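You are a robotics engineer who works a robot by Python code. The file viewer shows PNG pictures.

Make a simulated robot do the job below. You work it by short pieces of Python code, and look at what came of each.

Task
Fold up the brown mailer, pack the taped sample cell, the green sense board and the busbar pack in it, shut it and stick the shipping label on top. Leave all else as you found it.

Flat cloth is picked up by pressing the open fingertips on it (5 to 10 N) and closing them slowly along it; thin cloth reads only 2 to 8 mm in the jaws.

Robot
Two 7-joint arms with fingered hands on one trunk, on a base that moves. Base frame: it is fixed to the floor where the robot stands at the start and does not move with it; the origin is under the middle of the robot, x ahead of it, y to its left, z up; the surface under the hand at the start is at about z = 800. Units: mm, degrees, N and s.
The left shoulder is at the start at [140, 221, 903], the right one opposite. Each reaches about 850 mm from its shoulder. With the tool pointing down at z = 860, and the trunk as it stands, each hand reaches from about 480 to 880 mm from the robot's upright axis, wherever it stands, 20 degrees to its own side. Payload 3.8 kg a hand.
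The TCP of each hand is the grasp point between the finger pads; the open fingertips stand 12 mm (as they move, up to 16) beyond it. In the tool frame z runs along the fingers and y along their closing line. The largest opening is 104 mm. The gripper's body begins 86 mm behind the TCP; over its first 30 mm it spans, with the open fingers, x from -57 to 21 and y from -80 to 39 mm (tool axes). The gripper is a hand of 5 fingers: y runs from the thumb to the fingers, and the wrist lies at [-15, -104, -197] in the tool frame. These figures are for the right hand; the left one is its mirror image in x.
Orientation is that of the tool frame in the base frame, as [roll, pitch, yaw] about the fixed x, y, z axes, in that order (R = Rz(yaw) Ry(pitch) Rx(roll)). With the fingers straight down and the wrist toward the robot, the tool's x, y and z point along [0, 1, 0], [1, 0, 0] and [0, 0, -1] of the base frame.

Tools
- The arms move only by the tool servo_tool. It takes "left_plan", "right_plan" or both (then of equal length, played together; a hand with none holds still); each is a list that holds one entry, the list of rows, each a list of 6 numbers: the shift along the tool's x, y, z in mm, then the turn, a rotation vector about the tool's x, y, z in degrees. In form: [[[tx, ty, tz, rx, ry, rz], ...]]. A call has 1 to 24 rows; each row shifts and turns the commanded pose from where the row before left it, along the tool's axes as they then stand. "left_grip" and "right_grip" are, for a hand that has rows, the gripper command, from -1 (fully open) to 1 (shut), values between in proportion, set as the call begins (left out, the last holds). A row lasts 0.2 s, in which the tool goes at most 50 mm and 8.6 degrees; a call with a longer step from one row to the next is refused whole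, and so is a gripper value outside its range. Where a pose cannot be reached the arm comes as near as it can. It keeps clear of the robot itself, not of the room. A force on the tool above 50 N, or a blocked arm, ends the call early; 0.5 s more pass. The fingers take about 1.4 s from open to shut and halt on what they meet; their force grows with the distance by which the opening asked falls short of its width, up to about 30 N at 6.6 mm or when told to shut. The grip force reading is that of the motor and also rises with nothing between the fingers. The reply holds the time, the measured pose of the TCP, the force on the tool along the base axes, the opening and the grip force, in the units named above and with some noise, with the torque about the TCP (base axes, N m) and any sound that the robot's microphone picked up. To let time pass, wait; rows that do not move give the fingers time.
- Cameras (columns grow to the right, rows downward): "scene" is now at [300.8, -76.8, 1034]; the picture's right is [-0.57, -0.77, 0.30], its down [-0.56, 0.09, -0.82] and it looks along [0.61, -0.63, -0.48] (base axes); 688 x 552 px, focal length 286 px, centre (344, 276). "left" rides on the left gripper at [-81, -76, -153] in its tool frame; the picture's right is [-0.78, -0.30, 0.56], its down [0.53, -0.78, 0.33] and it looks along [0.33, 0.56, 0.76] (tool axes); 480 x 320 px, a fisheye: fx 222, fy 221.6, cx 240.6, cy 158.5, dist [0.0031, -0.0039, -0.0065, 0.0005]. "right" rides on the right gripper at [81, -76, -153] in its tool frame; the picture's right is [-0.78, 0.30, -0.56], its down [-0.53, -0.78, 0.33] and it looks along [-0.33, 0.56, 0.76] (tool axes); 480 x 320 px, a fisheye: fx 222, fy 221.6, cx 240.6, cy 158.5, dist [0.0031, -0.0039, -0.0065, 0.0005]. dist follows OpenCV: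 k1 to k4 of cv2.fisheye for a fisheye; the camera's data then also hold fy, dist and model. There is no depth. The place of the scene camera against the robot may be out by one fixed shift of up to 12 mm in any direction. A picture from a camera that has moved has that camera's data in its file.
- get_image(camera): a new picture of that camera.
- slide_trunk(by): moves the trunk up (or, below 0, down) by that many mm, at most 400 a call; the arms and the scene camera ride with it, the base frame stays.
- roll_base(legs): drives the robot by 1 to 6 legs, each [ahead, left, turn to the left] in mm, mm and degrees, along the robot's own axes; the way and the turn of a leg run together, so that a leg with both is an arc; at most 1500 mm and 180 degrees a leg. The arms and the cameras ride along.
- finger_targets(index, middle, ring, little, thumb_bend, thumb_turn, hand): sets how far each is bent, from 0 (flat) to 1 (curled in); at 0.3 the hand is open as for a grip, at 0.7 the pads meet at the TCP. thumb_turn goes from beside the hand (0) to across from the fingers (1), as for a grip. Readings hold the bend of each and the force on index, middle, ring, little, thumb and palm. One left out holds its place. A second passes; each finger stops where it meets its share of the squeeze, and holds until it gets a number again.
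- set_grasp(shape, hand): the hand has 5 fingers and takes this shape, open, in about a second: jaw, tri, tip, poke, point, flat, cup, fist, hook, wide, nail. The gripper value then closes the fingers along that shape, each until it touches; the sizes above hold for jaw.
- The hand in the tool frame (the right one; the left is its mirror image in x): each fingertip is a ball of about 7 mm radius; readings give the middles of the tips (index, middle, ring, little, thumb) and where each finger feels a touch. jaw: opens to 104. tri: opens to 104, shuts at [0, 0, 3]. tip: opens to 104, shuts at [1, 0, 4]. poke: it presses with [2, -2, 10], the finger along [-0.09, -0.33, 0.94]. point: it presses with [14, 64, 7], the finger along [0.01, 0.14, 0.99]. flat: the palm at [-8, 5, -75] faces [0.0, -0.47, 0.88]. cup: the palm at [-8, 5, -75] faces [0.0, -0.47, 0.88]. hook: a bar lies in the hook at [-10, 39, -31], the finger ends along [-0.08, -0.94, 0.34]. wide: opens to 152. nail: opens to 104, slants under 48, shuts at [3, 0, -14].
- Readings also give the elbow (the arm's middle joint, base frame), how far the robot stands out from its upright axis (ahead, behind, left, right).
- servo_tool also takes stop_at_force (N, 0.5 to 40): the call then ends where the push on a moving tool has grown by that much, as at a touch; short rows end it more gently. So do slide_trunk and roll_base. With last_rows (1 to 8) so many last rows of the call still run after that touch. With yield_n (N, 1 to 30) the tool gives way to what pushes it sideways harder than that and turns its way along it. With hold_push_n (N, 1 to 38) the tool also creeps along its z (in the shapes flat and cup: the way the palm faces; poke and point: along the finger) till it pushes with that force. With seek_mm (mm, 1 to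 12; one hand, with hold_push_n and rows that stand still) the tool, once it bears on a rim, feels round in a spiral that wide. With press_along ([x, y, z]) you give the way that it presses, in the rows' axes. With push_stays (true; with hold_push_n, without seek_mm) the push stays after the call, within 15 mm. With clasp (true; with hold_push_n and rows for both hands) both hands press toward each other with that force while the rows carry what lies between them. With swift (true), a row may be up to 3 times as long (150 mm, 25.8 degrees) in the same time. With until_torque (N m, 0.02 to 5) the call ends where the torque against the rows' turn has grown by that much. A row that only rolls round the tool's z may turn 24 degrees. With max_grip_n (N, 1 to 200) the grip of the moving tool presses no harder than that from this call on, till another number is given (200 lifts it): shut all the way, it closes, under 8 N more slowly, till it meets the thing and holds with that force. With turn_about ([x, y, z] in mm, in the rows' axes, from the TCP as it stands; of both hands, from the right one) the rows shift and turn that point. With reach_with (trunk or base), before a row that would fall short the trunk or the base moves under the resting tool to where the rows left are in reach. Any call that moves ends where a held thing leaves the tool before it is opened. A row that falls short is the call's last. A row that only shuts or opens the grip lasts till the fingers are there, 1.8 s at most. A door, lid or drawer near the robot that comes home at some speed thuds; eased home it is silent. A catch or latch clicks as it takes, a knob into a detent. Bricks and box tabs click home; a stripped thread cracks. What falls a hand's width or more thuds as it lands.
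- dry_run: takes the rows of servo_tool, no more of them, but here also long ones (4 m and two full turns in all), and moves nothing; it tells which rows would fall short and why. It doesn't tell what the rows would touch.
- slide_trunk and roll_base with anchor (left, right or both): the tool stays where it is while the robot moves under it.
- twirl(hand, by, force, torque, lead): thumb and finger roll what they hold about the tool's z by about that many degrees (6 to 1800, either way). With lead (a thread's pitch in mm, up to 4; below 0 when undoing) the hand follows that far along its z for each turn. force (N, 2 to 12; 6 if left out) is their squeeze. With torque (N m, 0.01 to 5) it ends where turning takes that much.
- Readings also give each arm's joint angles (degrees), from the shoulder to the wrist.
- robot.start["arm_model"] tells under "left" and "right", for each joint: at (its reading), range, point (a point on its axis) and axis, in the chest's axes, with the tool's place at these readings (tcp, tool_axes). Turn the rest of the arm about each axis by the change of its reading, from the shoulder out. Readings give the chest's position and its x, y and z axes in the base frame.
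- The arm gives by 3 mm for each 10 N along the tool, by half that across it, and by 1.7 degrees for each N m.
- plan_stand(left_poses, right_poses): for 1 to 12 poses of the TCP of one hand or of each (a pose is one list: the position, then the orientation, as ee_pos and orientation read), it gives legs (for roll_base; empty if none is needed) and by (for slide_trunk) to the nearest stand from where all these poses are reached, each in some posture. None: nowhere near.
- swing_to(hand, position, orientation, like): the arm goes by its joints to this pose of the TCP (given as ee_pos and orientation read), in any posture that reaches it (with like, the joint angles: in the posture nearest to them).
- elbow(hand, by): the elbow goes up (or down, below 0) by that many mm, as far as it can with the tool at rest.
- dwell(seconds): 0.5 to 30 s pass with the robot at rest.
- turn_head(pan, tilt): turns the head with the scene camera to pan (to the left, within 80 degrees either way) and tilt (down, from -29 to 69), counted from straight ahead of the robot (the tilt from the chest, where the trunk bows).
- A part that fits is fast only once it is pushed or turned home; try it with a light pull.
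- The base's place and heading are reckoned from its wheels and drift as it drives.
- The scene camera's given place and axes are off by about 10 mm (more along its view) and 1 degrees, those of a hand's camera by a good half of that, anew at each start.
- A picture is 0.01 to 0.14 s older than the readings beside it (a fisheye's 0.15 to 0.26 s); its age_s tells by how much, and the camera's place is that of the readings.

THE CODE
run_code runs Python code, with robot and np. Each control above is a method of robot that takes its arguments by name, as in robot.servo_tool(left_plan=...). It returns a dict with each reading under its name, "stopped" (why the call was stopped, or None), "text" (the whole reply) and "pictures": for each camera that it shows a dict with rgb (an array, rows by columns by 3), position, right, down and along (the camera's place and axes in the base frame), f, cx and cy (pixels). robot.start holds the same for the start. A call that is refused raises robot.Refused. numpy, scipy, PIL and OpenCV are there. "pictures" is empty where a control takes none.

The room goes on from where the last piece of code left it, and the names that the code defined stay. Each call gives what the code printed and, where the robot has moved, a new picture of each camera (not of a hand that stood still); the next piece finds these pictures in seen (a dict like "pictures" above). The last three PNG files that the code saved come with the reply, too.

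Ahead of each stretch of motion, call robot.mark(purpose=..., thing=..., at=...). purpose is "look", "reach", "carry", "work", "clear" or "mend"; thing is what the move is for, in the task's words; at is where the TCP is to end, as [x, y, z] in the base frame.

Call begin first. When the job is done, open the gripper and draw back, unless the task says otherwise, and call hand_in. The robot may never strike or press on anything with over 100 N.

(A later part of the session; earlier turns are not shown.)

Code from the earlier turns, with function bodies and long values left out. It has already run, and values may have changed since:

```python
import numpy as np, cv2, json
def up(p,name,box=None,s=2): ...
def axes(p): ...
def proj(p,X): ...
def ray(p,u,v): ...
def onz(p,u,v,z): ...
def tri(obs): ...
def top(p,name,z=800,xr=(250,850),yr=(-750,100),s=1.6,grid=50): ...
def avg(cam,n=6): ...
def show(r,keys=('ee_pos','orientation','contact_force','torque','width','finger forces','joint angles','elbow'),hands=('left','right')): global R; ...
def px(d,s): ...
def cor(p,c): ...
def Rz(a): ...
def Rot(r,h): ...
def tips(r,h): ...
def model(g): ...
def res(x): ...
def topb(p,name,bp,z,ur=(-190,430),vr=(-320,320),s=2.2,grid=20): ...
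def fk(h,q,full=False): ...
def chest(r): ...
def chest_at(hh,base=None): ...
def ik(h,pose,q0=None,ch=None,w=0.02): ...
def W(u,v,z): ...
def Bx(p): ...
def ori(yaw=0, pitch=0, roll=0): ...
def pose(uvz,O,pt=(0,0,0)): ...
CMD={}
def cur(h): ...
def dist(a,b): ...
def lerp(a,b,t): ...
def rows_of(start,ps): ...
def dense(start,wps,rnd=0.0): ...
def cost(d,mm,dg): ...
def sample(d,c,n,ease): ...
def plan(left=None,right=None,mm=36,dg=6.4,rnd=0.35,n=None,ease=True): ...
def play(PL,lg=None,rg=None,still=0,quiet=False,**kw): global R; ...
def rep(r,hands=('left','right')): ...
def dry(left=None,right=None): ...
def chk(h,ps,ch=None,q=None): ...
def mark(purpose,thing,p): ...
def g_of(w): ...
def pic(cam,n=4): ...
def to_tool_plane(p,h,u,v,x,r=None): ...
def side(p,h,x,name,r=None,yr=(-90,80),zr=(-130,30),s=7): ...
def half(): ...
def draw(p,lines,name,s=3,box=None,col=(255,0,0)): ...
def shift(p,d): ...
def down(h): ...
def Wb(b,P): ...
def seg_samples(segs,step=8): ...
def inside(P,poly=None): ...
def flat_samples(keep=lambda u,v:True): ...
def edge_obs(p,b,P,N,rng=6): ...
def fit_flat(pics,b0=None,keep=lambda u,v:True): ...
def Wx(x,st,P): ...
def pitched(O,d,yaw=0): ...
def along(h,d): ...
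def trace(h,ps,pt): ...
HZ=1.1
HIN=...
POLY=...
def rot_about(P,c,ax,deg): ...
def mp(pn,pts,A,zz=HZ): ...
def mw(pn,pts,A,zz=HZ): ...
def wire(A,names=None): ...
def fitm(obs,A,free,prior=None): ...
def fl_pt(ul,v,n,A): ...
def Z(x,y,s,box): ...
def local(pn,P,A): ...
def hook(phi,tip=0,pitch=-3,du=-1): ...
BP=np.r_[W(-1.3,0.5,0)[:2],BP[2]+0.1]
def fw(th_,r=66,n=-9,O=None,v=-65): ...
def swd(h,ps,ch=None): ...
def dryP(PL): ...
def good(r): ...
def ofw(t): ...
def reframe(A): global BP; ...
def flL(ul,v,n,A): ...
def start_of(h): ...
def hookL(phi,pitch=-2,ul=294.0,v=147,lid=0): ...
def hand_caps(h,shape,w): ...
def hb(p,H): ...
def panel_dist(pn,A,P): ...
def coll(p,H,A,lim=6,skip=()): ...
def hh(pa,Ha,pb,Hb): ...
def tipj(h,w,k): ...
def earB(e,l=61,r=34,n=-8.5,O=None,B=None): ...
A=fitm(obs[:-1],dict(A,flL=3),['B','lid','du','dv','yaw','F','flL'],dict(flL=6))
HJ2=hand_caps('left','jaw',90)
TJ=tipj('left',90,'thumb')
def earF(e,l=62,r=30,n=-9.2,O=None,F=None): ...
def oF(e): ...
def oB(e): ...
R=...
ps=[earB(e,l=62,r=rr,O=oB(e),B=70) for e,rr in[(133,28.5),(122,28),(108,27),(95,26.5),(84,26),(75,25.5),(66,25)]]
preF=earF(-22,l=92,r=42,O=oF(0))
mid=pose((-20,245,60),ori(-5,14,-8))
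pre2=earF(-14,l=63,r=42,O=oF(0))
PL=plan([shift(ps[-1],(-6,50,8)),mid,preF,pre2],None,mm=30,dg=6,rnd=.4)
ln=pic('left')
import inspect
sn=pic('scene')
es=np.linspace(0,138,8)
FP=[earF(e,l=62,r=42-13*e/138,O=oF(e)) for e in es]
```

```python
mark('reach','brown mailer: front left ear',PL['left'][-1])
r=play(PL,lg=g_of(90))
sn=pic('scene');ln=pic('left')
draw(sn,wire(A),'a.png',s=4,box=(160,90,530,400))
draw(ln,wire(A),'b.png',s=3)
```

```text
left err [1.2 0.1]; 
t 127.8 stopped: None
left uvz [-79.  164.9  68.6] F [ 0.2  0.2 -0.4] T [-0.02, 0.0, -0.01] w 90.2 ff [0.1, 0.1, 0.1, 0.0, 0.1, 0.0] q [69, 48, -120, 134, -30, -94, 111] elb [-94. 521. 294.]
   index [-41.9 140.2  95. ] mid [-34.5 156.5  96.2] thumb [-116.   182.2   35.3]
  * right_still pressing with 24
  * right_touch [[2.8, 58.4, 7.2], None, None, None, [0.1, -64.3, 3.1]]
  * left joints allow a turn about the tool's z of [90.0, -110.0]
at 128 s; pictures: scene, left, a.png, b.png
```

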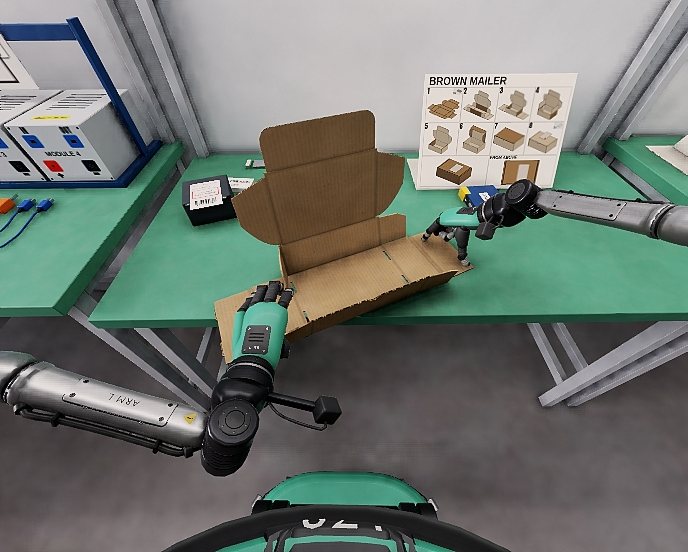

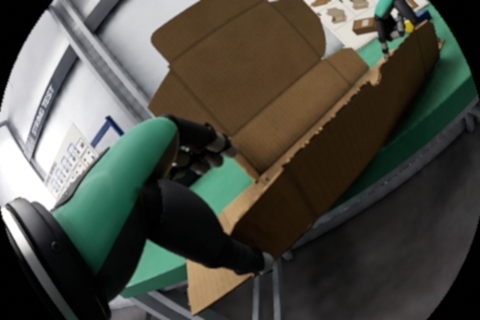

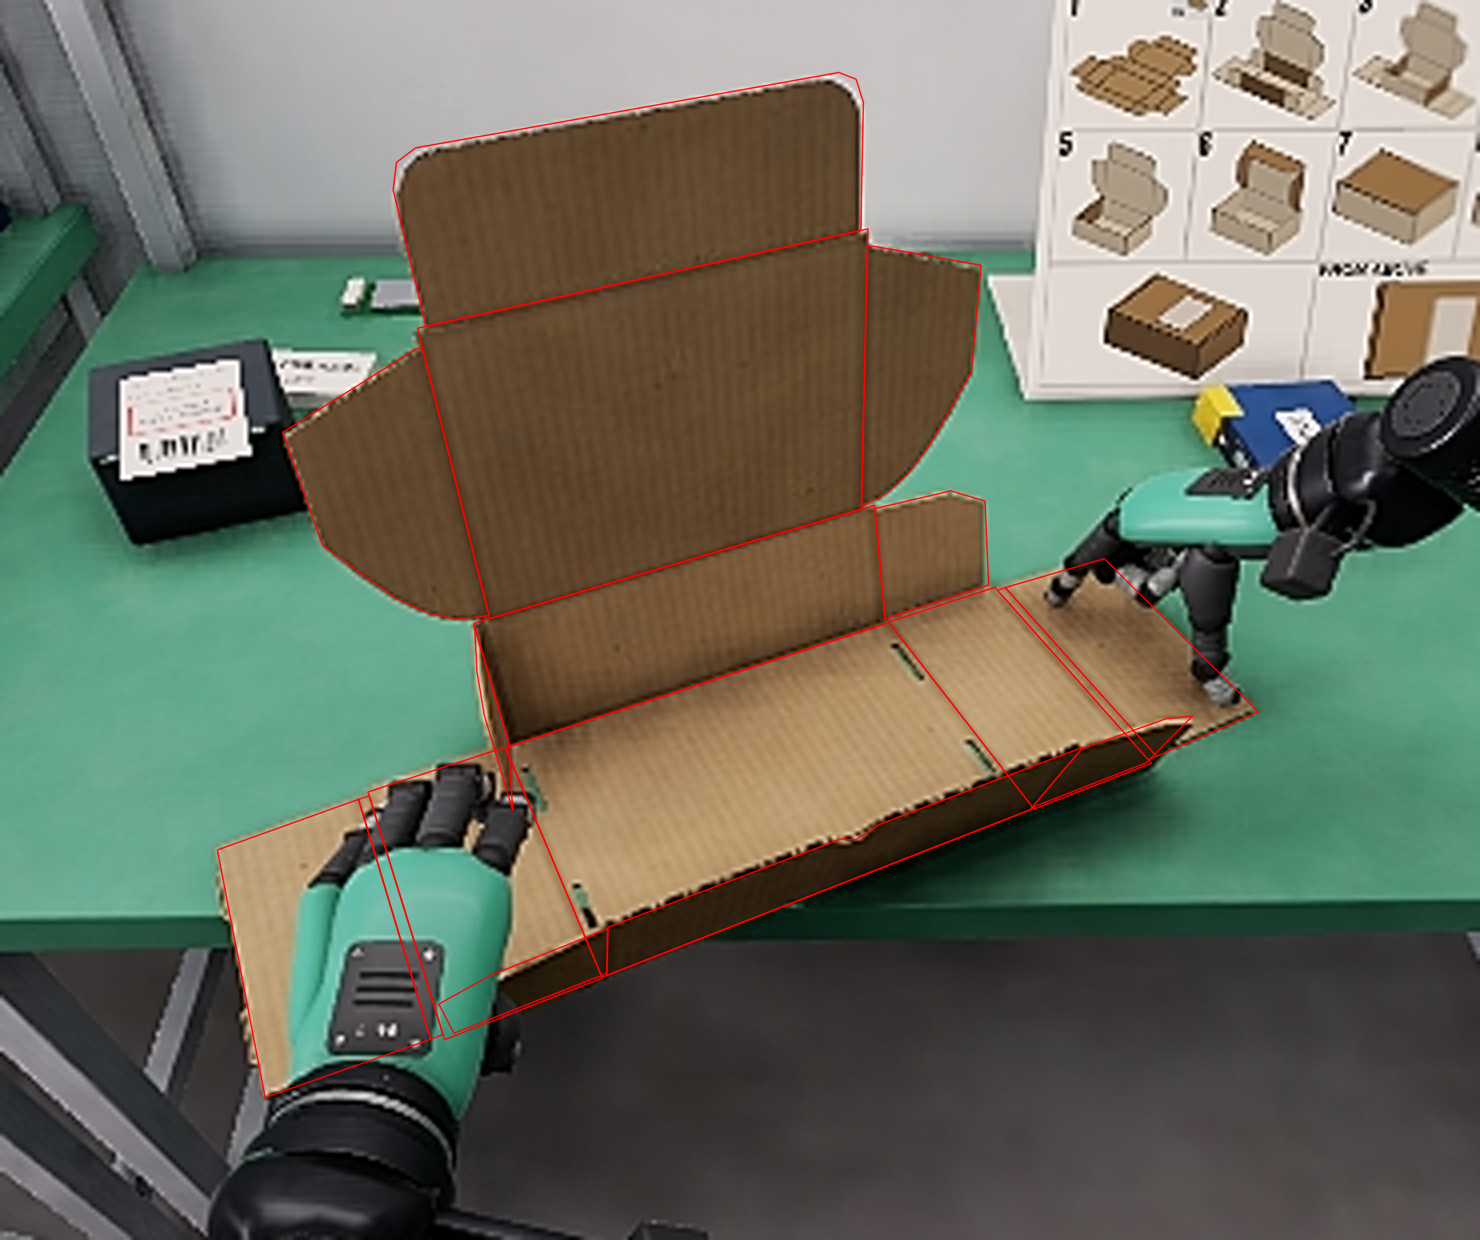

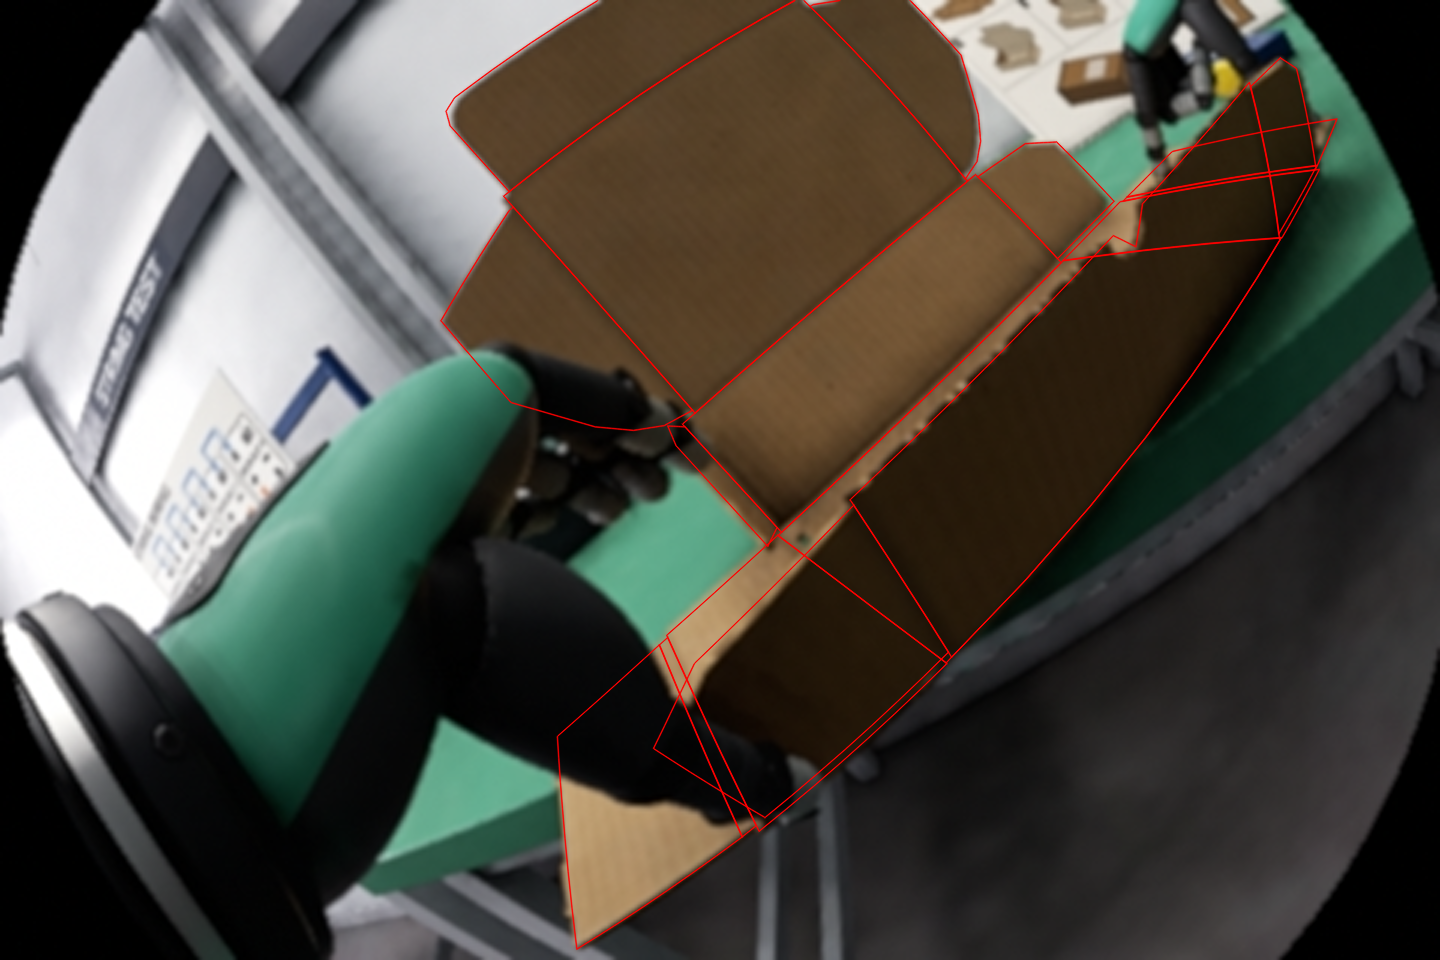

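```python
es=np.linspace(0,138,12)
FP=[earF(e,l=62,r=42-13*e/138,O=oF(e)) for e in es]
PL=plan(FP,None,mm=20,dg=5.5)
print(len(PL['left'])); dryP(PL)
mark('work','brown mailer: fold front left ear',FP[-1])
r=play(PL)
sn=pic('scene');ln=pic('left')
A2=dict(A,eFL=138)
draw(sn,wire(A2),'a.png',s=4,box=(160,90,530,400))
draw(ln,wire(A2),'b.png',s=3)
```

```text
15
15 rows; every row is in reach
left shoulder-wrist 297 457; 
left err [1.9 0.3]; 
t 134.8 stopped: None
left uvz [-50.4  45.3  73.1] F [-0.6 -0.2  0.5] T [0.02, 0.0, 0.04] w 91.7 ff [0.1, 0.0, 0.0, 0.0, 0.7, 0.1] q [46, 47, -66, 96, -49, 31, 98] elb [-127.  531.  246.]
   index [-65.7   3.5  99.6] mid [-48.1   0.1 100.7] thumb [-42.4  85.2  39.7]
  * left_touch [None, None, None, None, [-3.4, -48.4, 7.9]]
  * right_still pressing with 24
  * right_touch [[2.9, 58.7, 9.3], None, None, None, [0.5, -64.8, 4.7]]
  * left joints allow a turn about the tool's z of [260.0, -200.0]
at 136 s; pictures: scene, left, a.png, b.png
```

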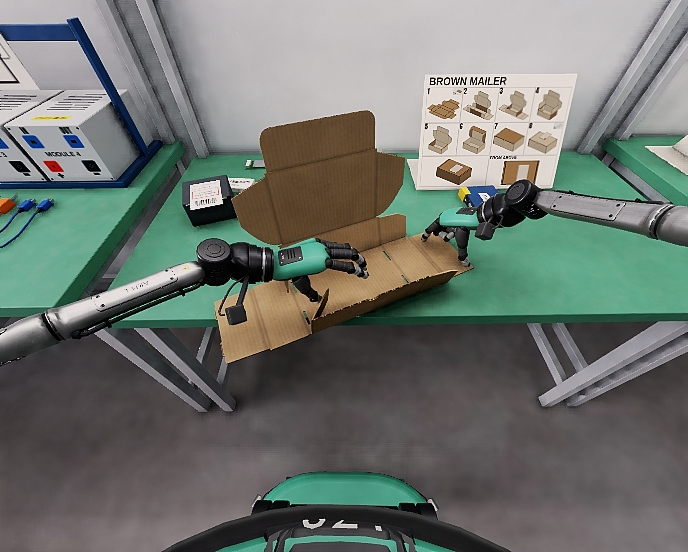

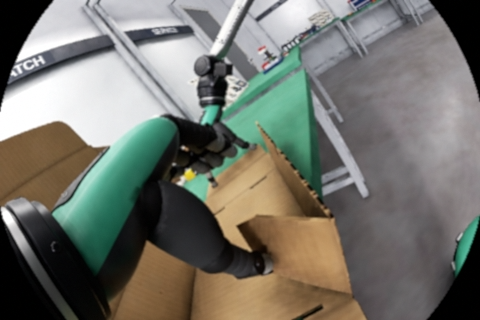

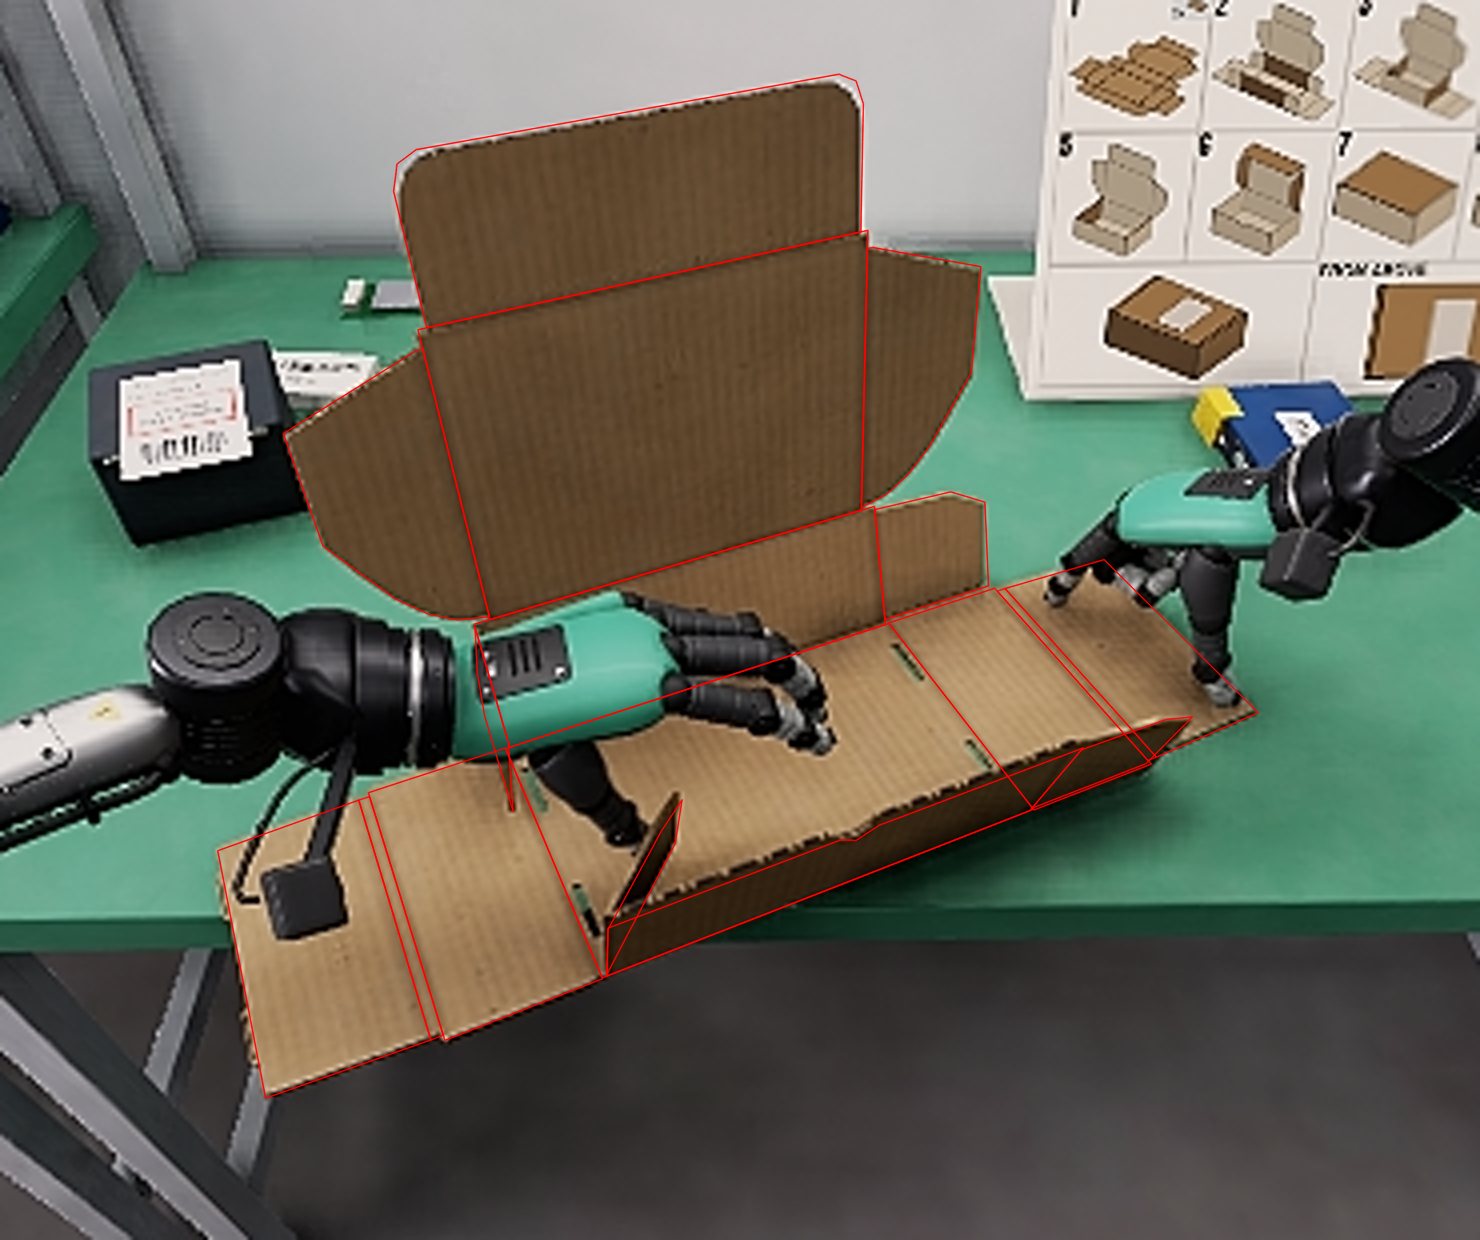

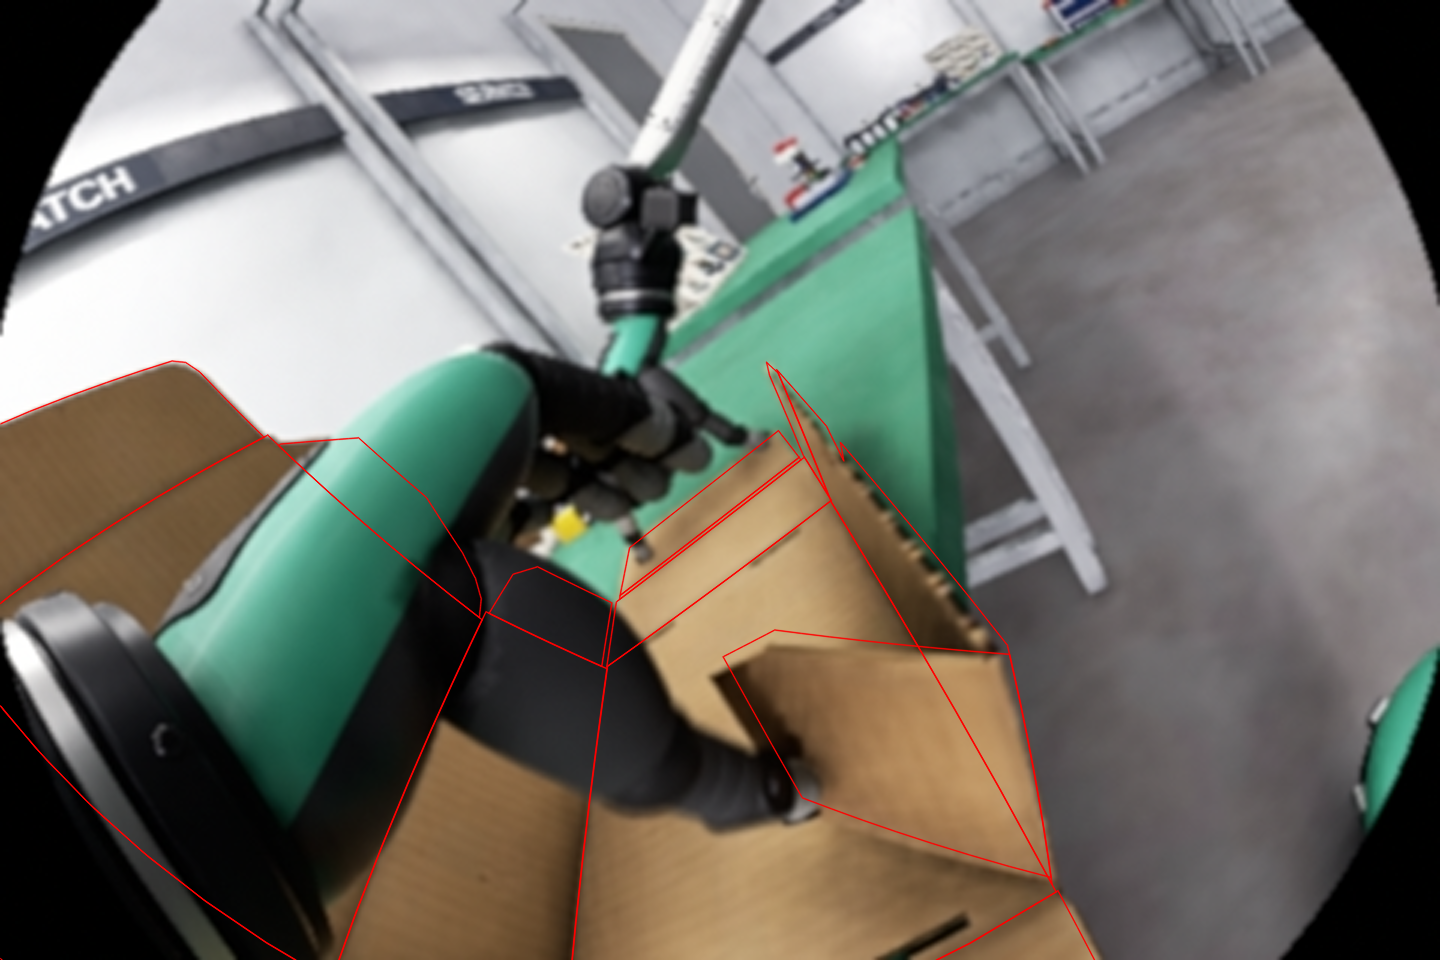

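```python
es=np.linspace(128,62,7)
FP=[earF(e,l=62,r=29-3*(138-e)/76,O=oF(138-(138-e)*0.55),F=79) for e in es]
for e,p in zip(es,FP): print(round(e),Bx(p[0]).round(0),coll(p,HJ2,dict(A,F=79,eFL=e)))
PL=plan(FP,None,mm=9,dg=3)
print(len(PL['left'])); dryP(PL)
mark('work','brown mailer: ease front left ear',FP[-1])
r=play(PL)
sn=pic('scene');ln=pic('left')
A2=dict(A,eFL=79,F=77)
draw(sn,wire(A2),'a.png',s=4,box=(160,90,530,400))
draw(ln,wire(A2),'b.png',s=3)
```

```text
128 [-39.  52.  73.] eFL-thumbT:0
117 [-32.  63.  73.] eFL-thumbT:0
106 [-27.  75.  73.] eFL-thumbT:0
95 [-24.  87.  73.] eFL-thumbT:0
84 [-23.  99.  72.] eFL-thumbT:0
73 [-25. 110.  71.] eFL-thumbT:0
62 [-28. 121.  69.] eFL-thumb:6 eFL-thumbT:0
10
10 rows; every row is in reach
left shoulder-wrist 388 456; 
left err [1.8 0.4]; 
t 140.1 stopped: None
left uvz [-29.  121.1  71. ] F [-0.1  0.3  0.6] T [-0.02, 0.0, 0.02] w 89.7 ff [0.0, 0.0, 0.0, 0.0, 0.1, 0.1] q [33, 64, -62, 114, -46, 4, 100] elb [-164.  610.  277.]
   index [-26.4  76.7  97.6] mid [-8.9 80.7 98.7] thumb [-37.5 160.9  37.5]
  * right_still pressing with 24
  * right_touch [[2.8, 59.2, 8.8], None, None, None, [0.1, -65.4, 4.0]]
  * left joints allow a turn about the tool's z of [260.0, -170.0]
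at 141 s; pictures: scene, left, a.png, b.png
```

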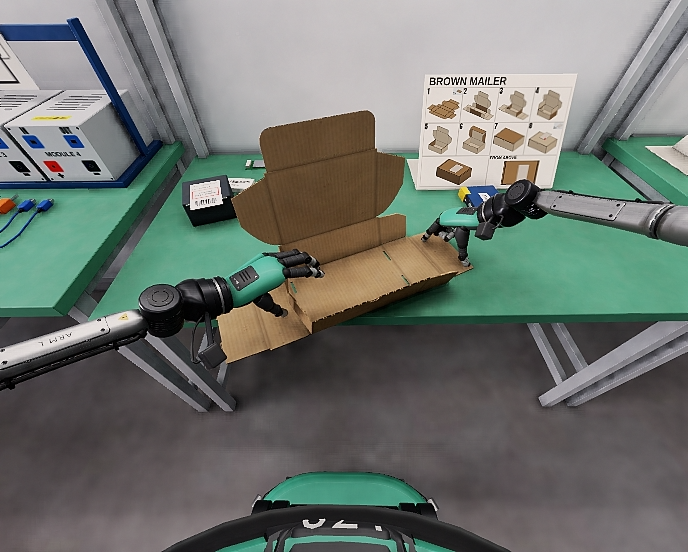

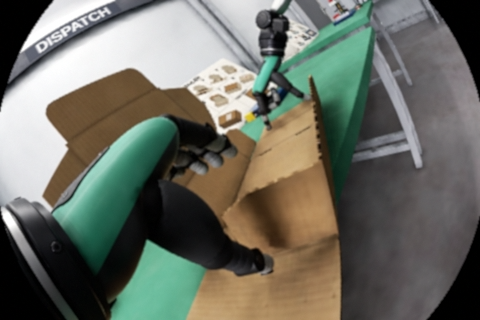

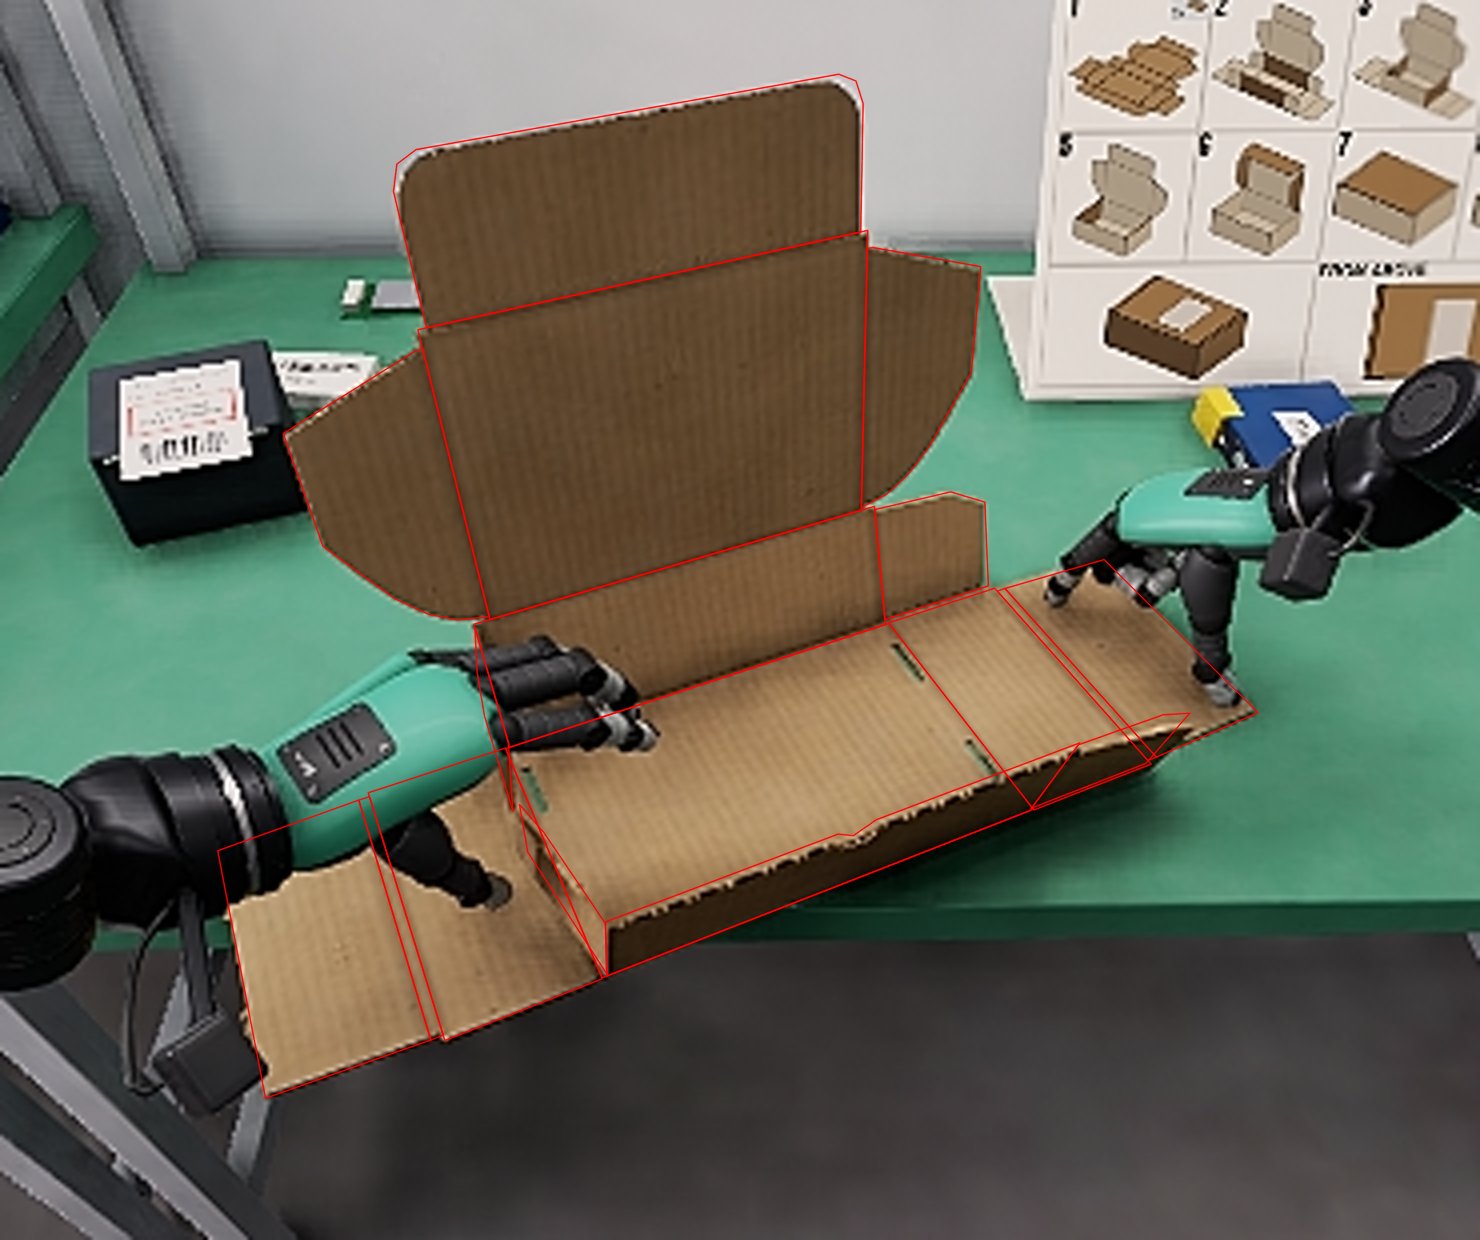

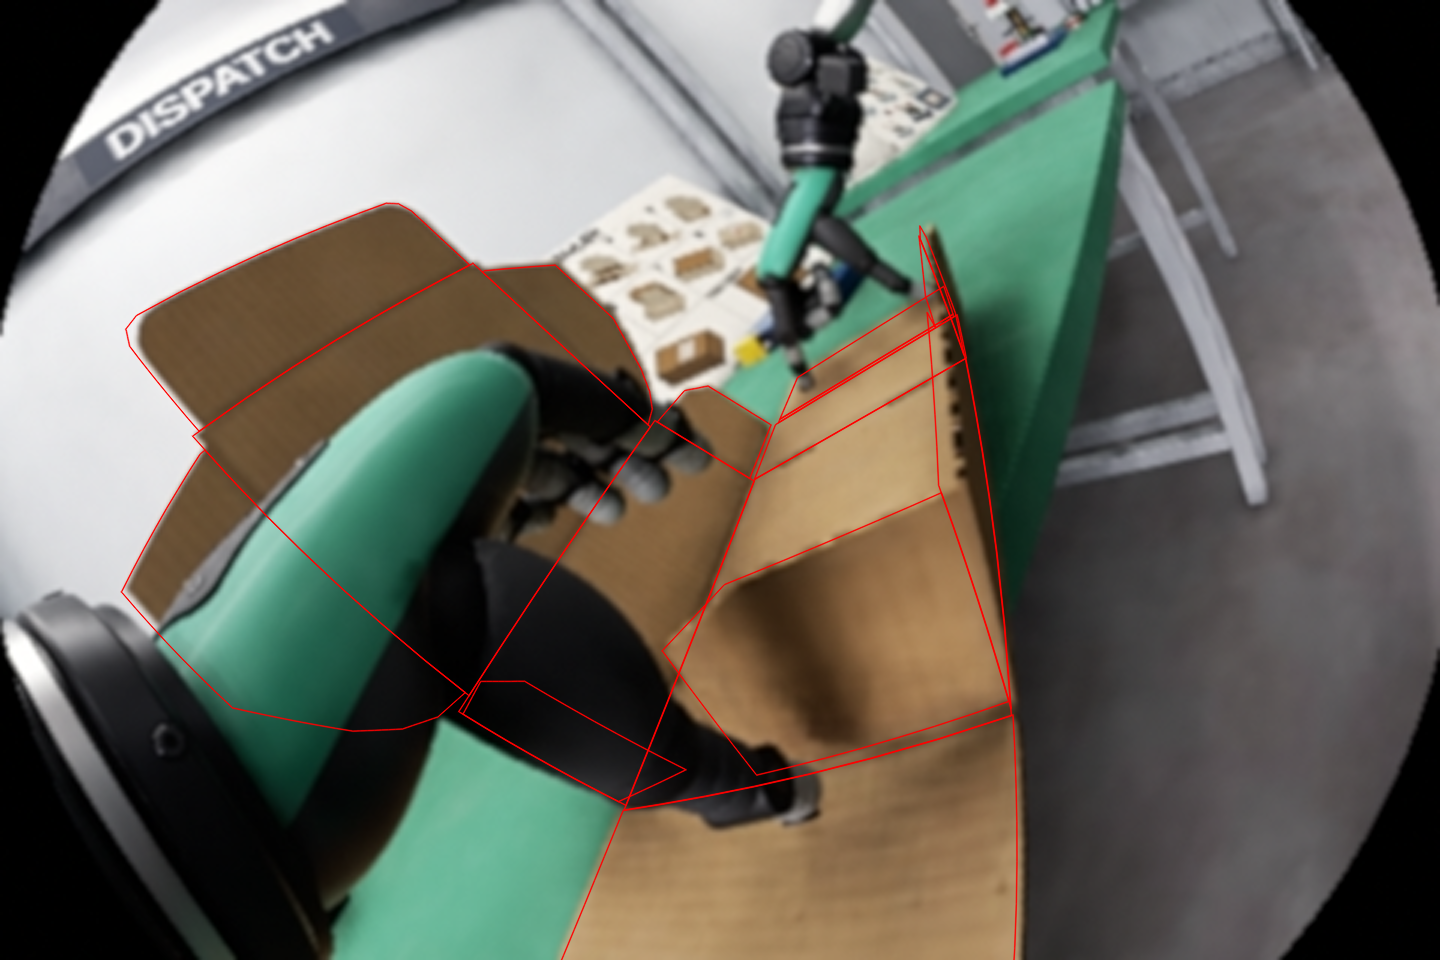

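```python
A.update(F=73.5,eFL=80)
print(POLY['eFL'],POLY['iL'],POLY['oL'],HIN['aL'],HIN['iL'])
def asym(h,wf,wt):
    a=hand_caps(h,'jaw',wf);b=hand_caps(h,'jaw',wt)
    ia=~np.char.startswith(a[2],'th');ib=np.char.startswith(b[2],'th')
    return tuple(np.concatenate([x[ia],y[ib]]) for x,y in zip(a,b))
HAL=asym('left',97,8)
FT=(0,55,4);TT=(0,-12,3)
def sideP(o,th,r,u,O,s=1,n=-8.4):
    q=mp('iL',[(u,212+r,HZ+n)],dict(oL=o,aL=th/2,iL=th/2))[0];q[1]*=s
    return pose(q,O,FT)
def sideT(zt,u,O,s=1,v=135.6): return pose((u,s*v,zt),O,TT)
seq=[(0,0,57,-38,-80,54,-26),(10,8,57,-38,-80,54,-20),(25,12,57,-36,-82,52,-14),(45,12,58,-30,-85,50,-8.4),(68,12,59,-22,-88,50,-8.4),(90,12,60,-14,-90,50,-8.4),(91,30,57,-12,-90,50,-8.4)]
for o,th,r_,u,yw,pt,n in seq:
    p=sideP(o,th,r_,u,ori(yw,pt),n=n);print(o,th,Bx(p[0]).round(0),np.round(swd('left',[p])),coll(p,HAL,dict(A,oL=o,aL=th/2,iL=th/2)))
for zt,pt in[(68,50),(64,38),(60,25),(56,12),(53,0)]:
    p=sideT(zt,-10,ori(-90,pt));f=Bx(p[0]+p[1]@FT);d=np.array([124-f[1],f[2]-81]);rr=np.hypot(*d);th=np.degrees(np.arctan2(*d)+np.arcsin(8.4/rr))
    print(zt,pt,Bx(p[0]).round(0),'r',round(rr),'th',round(th),np.round(swd('left',[p])),coll(p,HAL,dict(A,F=87,B=87,eFL=92,eBL=92,oL=90,aL=th/2,iL=th/2)))
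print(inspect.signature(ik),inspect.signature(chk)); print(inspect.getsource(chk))
```

```text
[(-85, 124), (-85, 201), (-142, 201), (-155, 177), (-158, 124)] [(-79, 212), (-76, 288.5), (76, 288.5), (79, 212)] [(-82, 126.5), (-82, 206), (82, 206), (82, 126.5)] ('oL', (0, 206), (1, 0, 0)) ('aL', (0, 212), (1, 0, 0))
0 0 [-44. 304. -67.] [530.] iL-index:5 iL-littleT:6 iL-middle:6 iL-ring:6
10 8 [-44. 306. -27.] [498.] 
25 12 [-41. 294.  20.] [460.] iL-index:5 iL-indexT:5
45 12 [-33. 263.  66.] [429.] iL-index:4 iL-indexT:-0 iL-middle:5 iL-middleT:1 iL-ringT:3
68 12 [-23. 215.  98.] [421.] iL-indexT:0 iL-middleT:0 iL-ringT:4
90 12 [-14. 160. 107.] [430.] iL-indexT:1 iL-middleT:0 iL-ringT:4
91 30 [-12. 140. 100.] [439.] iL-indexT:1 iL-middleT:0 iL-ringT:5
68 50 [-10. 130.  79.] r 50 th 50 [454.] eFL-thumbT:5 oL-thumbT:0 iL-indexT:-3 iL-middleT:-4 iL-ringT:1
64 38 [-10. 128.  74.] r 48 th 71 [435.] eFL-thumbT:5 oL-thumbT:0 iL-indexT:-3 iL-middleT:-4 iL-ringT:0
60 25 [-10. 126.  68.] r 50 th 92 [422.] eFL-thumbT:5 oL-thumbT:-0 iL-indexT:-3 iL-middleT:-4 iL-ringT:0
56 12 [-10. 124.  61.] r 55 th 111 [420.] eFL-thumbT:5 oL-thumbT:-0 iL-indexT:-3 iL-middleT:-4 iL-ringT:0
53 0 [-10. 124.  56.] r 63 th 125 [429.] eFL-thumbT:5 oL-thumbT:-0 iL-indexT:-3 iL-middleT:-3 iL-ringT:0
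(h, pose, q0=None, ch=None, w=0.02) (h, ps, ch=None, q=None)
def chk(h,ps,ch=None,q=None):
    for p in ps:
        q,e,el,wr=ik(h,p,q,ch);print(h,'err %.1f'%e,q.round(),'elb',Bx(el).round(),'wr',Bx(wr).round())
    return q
at 141 s; pictures: none, as the robot has not moved
```

```python
ps=[sideP(o,th,r_,u,ori(yw,pt),n=n) for o,th,r_,u,yw,pt,n in seq]+[sideT(zt,-10,ori(-90,pt)) for zt,pt in[(68,50),(64,38),(60,25),(56,12),(53,0)]]
chk('left',ps)
print([ (j['range']) for j in robot.start['arm_model']['left']['joints']] if 'joints' in robot.start['arm_model']['left'] else robot.start['arm_model']['left'])
HNR=hand_caps('right','nail',46)
c=cur('right');print(Bx(c[0]))
hb1=pose((-4,-72,16),ori(28,0))
chk('right',[c,hb1]);print(swd('right',[hb1]))
```

```text
left err 0.0 [-10.  47. -22.  74. -13.  63.  41.] elb [-283.  617.  195.] wr [-68. 524. -36.]
left err 0.0 [-16.  53. -17.  85. -10.  58.  43.] elb [-288.  642.  221.] wr [-68. 526.   4.]
left err 0.0 [-21.  60. -13.  96.  -8.  52.  47.] elb [-277.  662.  254.] wr [-57. 514.  59.]
left err 0.0 [-18.  67. -13. 104.  -8.  45.  53.] elb [-254.  668.  278.] wr [-37. 482. 113.]
left err 0.0 [ -3.  65. -22. 106. -15.  40.  63.] elb [-229.  652.  268.] wr [-16. 433. 144.]
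left err 0.0 [ 12.  59. -33. 104. -24.  37.  72.] elb [-204.  620.  244.] wr [  1. 378. 154.]
left err 0.0 [ 16.  56. -36. 102. -26.  36.  74.] elb [-197.  605.  232.] wr [  3. 358. 147.]
left err 0.0 [ 17.  52. -38.  97. -28.  37.  72.] elb [-197.  591.  219.] wr [  5. 348. 126.]
left err 0.0 [ 29.  59. -51. 103. -40.  28.  90.] elb [-167.  597.  255.] wr [  5. 332. 165.]
left err 0.0 [ 46.  61. -65. 106. -68.  26. 123.] elb [-139.  588.  285.] wr [  5. 304. 202.]
left err 0.0 [ 55.  57. -71. 106. -91.  36. 149.] elb [-119.  567.  293.] wr [  5. 268. 233.]
left err 0.0 [  61.   52.  -74.  104. -101.   49.  161.] elb [-101.  537.  297.] wr [  5. 228. 253.]
{'at': [153.72, 5.87, -63.86, 77.33, 82.95, -115.17, 69.68], 'range': [[-66.0, 170.0], [-23.0, 147.0], [-147.0, 147.0], [2.0, 144.0], [-164.0, 164.0], [-115.0, 115.0], [-172.0, 172.0]], 'point': [[39.6, 152.2, 0.1], [39.6, 221.2, 0.1], [78.2, 230.2, 78.3], [157.6, 224.7, 268.8], [146.5, 144.4, 341.7], [90.9, -44.9, 445.7], [140.6, -44.9, 422.1]], 'axis': [[-0.0001, -1.0, 0.0001], [-0.8968, 0.0001, 0.4424], [-0.4401, -0.1023, -0.8921], [0.825, -0.4383, -0.3567], [0.2493, 0.8488, -0.4663], [-0.4021, -0.3473, -0.8472], [-0.9034, -0.0001, 0.4288]], 'slides': [False, False, False, False, False, False, False], 'tcp': [274.8, -59.9, 319.3], 'tool_axes': [[-0.0001, 1.0, 0.0], [0.8861, 0.0001, 0.4634], [0.4634, 0.0, -0.8861]]}
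[  -2.14 -249.48    9.1 ]
right err 0.0 [  83.   39. -108.   56.  130.  -32.  -51.] elb [-391. -229.  344.] wr [-103. -301.  202.]
right err 0.0 [ 102.   27. -135.   81.  123.  -15.  -23.] elb [-341. -200.  415.] wr [ -89. -134.  213.]
[509.78]
at 141 s; pictures: none, as the robot has not moved
```

```python
Ob=ori(48,2)
c=cur('right');cl=cur('left')
hb1=pose((-4,-56,14),Ob)
RW=[shift(c,(0,0,14)),pose((-4,-150,26),ori(34,1)),pose((-4,-66,24),Ob),hb1]
Ls=pose((-38,306,-22),ori(-80,54),FT)
LW=[pose((-34,180,108),ori(-78,42),FT),pose((-38,280,70),ori(-80,50),FT),pose((-38,310,25),ori(-80,54),FT),Ls]
PL=plan(LW,RW,mm=36,dg=6)
HJ97=hand_caps('left','jaw',97)
HN104=hand_caps('right','jaw',104)
for a,b in zip(PL['left'],PL['right']): print(Bx(a[0]).round(0),coll(a,HJ97,A),'|',Bx(b[0]).round(0),coll(b,HN104,A,lim=4))
dryP(PL)
```

```text
[-32. 145.  72.]  | [  -2. -243.   22.] 
[-36. 174.  73.]  | [  -3. -224.   24.] 
[-41. 209.  72.]  | [  -3. -199.   25.] 
[-43. 249.  62.]  | [  -4. -171.   25.] 
[-44. 289.  43.]  | [  -4. -141.   26.] 
[-45. 323.  20.]  | [  -4. -113.   25.] 
[-44. 340. -11.]  | [ -4. -89.  25.] 
[-44. 343. -40.]  | [ -4. -70.  23.] 
[-44. 341. -64.]  | [ -4. -56.  14.] base-indexT:3 base-middleT:3 base-thumbT:-0 table-thumbT:2
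9 rows; every row is in reach
left shoulder-wrist 375 536; right shoulder-wrist 535 568;
at 143 s; pictures: scene
```

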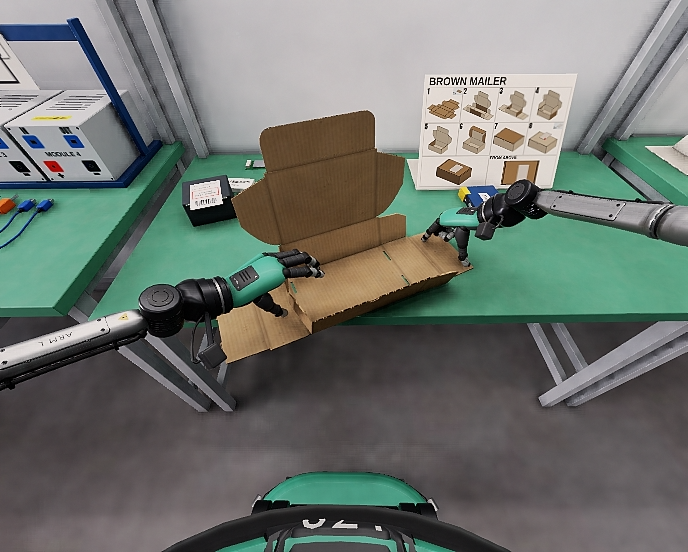

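```python
PL['right'][-1]=pose((-4,-56,17),Ob)
mark('reach','brown mailer: left side flap, and hold on the base',PL['left'][-1])
r=play(PL,lg=g_of(97))
mark('work','brown mailer: hold the base down',pose((-4,-56,10),Ob))
r=robot.servo_tool(right_plan=[[[0]*6]*5],hold_push_n=20,push_stays=True,press_along=list(down('right')));R=r;CMD.pop('right',None);rep(r,['right'])
sn=pic('scene');ln=pic('left')
draw(sn,wire(A),'a.png',s=4,box=(130,90,500,400))
draw(ln,wire(A),'b.png',s=3)
```

```text
left err [62.5  2.7]; right err [32.5  5. ]; 
t 145.2 stopped: stopped in row 9 (left hand): the force on the tool passed its limit at 56 N (the readings are from after the stop); the commanded pose is now the measured one
left uvz [-40.5 340.5  -1.8] F [-6.  -0.9 27.2] T [-0.01, 0.2, 0.02] w 36.5 ff [0.0, 0.1, 0.1, 0.0, 27.2, 0.0] q [-23, 46, 0, 84, -21, 67, 53] elb [-318.  635.  210.]
   index [-43.6 319.2  21.8] mid [-25.8 321.7  23.2] thumb [-48.4 342.6 -14.1]
right uvz [ -0.5 -78.6  40. ] F [-6.6 -4.  17. ] T [0.92, -0.43, 0.13] w 90.7 ff [19.4, 0.0, 0.0, 0.1, 0.0, 0.1] q [85, 37, -105, 75, 126, -35, -57] elb [-377. -224.  349.]
   index [ 29.5 -39.8  40.3] mid [ -0.7 -91.   86.4] thumb [ -42.4 -121.1   31.5]
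  * left_touch [None, None, None, None, [-2.4, -19.1, 6.7]]
  * right_touch [[2.2, 54.5, 9.8], None, None, None, None]
  * left joints allow a turn about the tool's z of [360.0, -240.0]
  * right joints allow a turn about the tool's z of [20.0, -50.0]
  * stops so far 1, the hardest at 56 N
  * stopped in row 9 (left hand) the force on the tool passed its limit at 56 N (the readings are from after the stop); the commanded pose is now the measured one

t 146.8 stopped: None
right uvz [ -4.7 -75.8  43.4] F [-12.4   3.4  18.5] T [0.89, -0.51, 0.57] w 90.6 ff [21.0, 0.0, 0.0, 0.0, 0.0, 0.0] q [85, 36, -105, 74, 126, -36, -57] elb [-375. -226.  350.]
   index [ 29.  -38.8  43.6] mid [ -4.5 -88.1  89.8] thumb [ -45.8 -119.1   35.1]
  * left_mean force [-5.79, -7.48, 26.36]
  * left_touch [None, None, None, None, [0.5, -36.1, -11.3]]
  * right_mean force [-9.88, -2.39, 19.38]
  * right_still pressing with 20
  * right_touch [[-4.0, 55.5, 9.3], None, None, None, None]
  * right joints allow a turn about the tool's z of [20.0, -50.0]
  * stops so far 1, the hardest at 56 N
at 147 s; hardest force stop 56 N; pictures: scene, right, left, a.png, b.png
```

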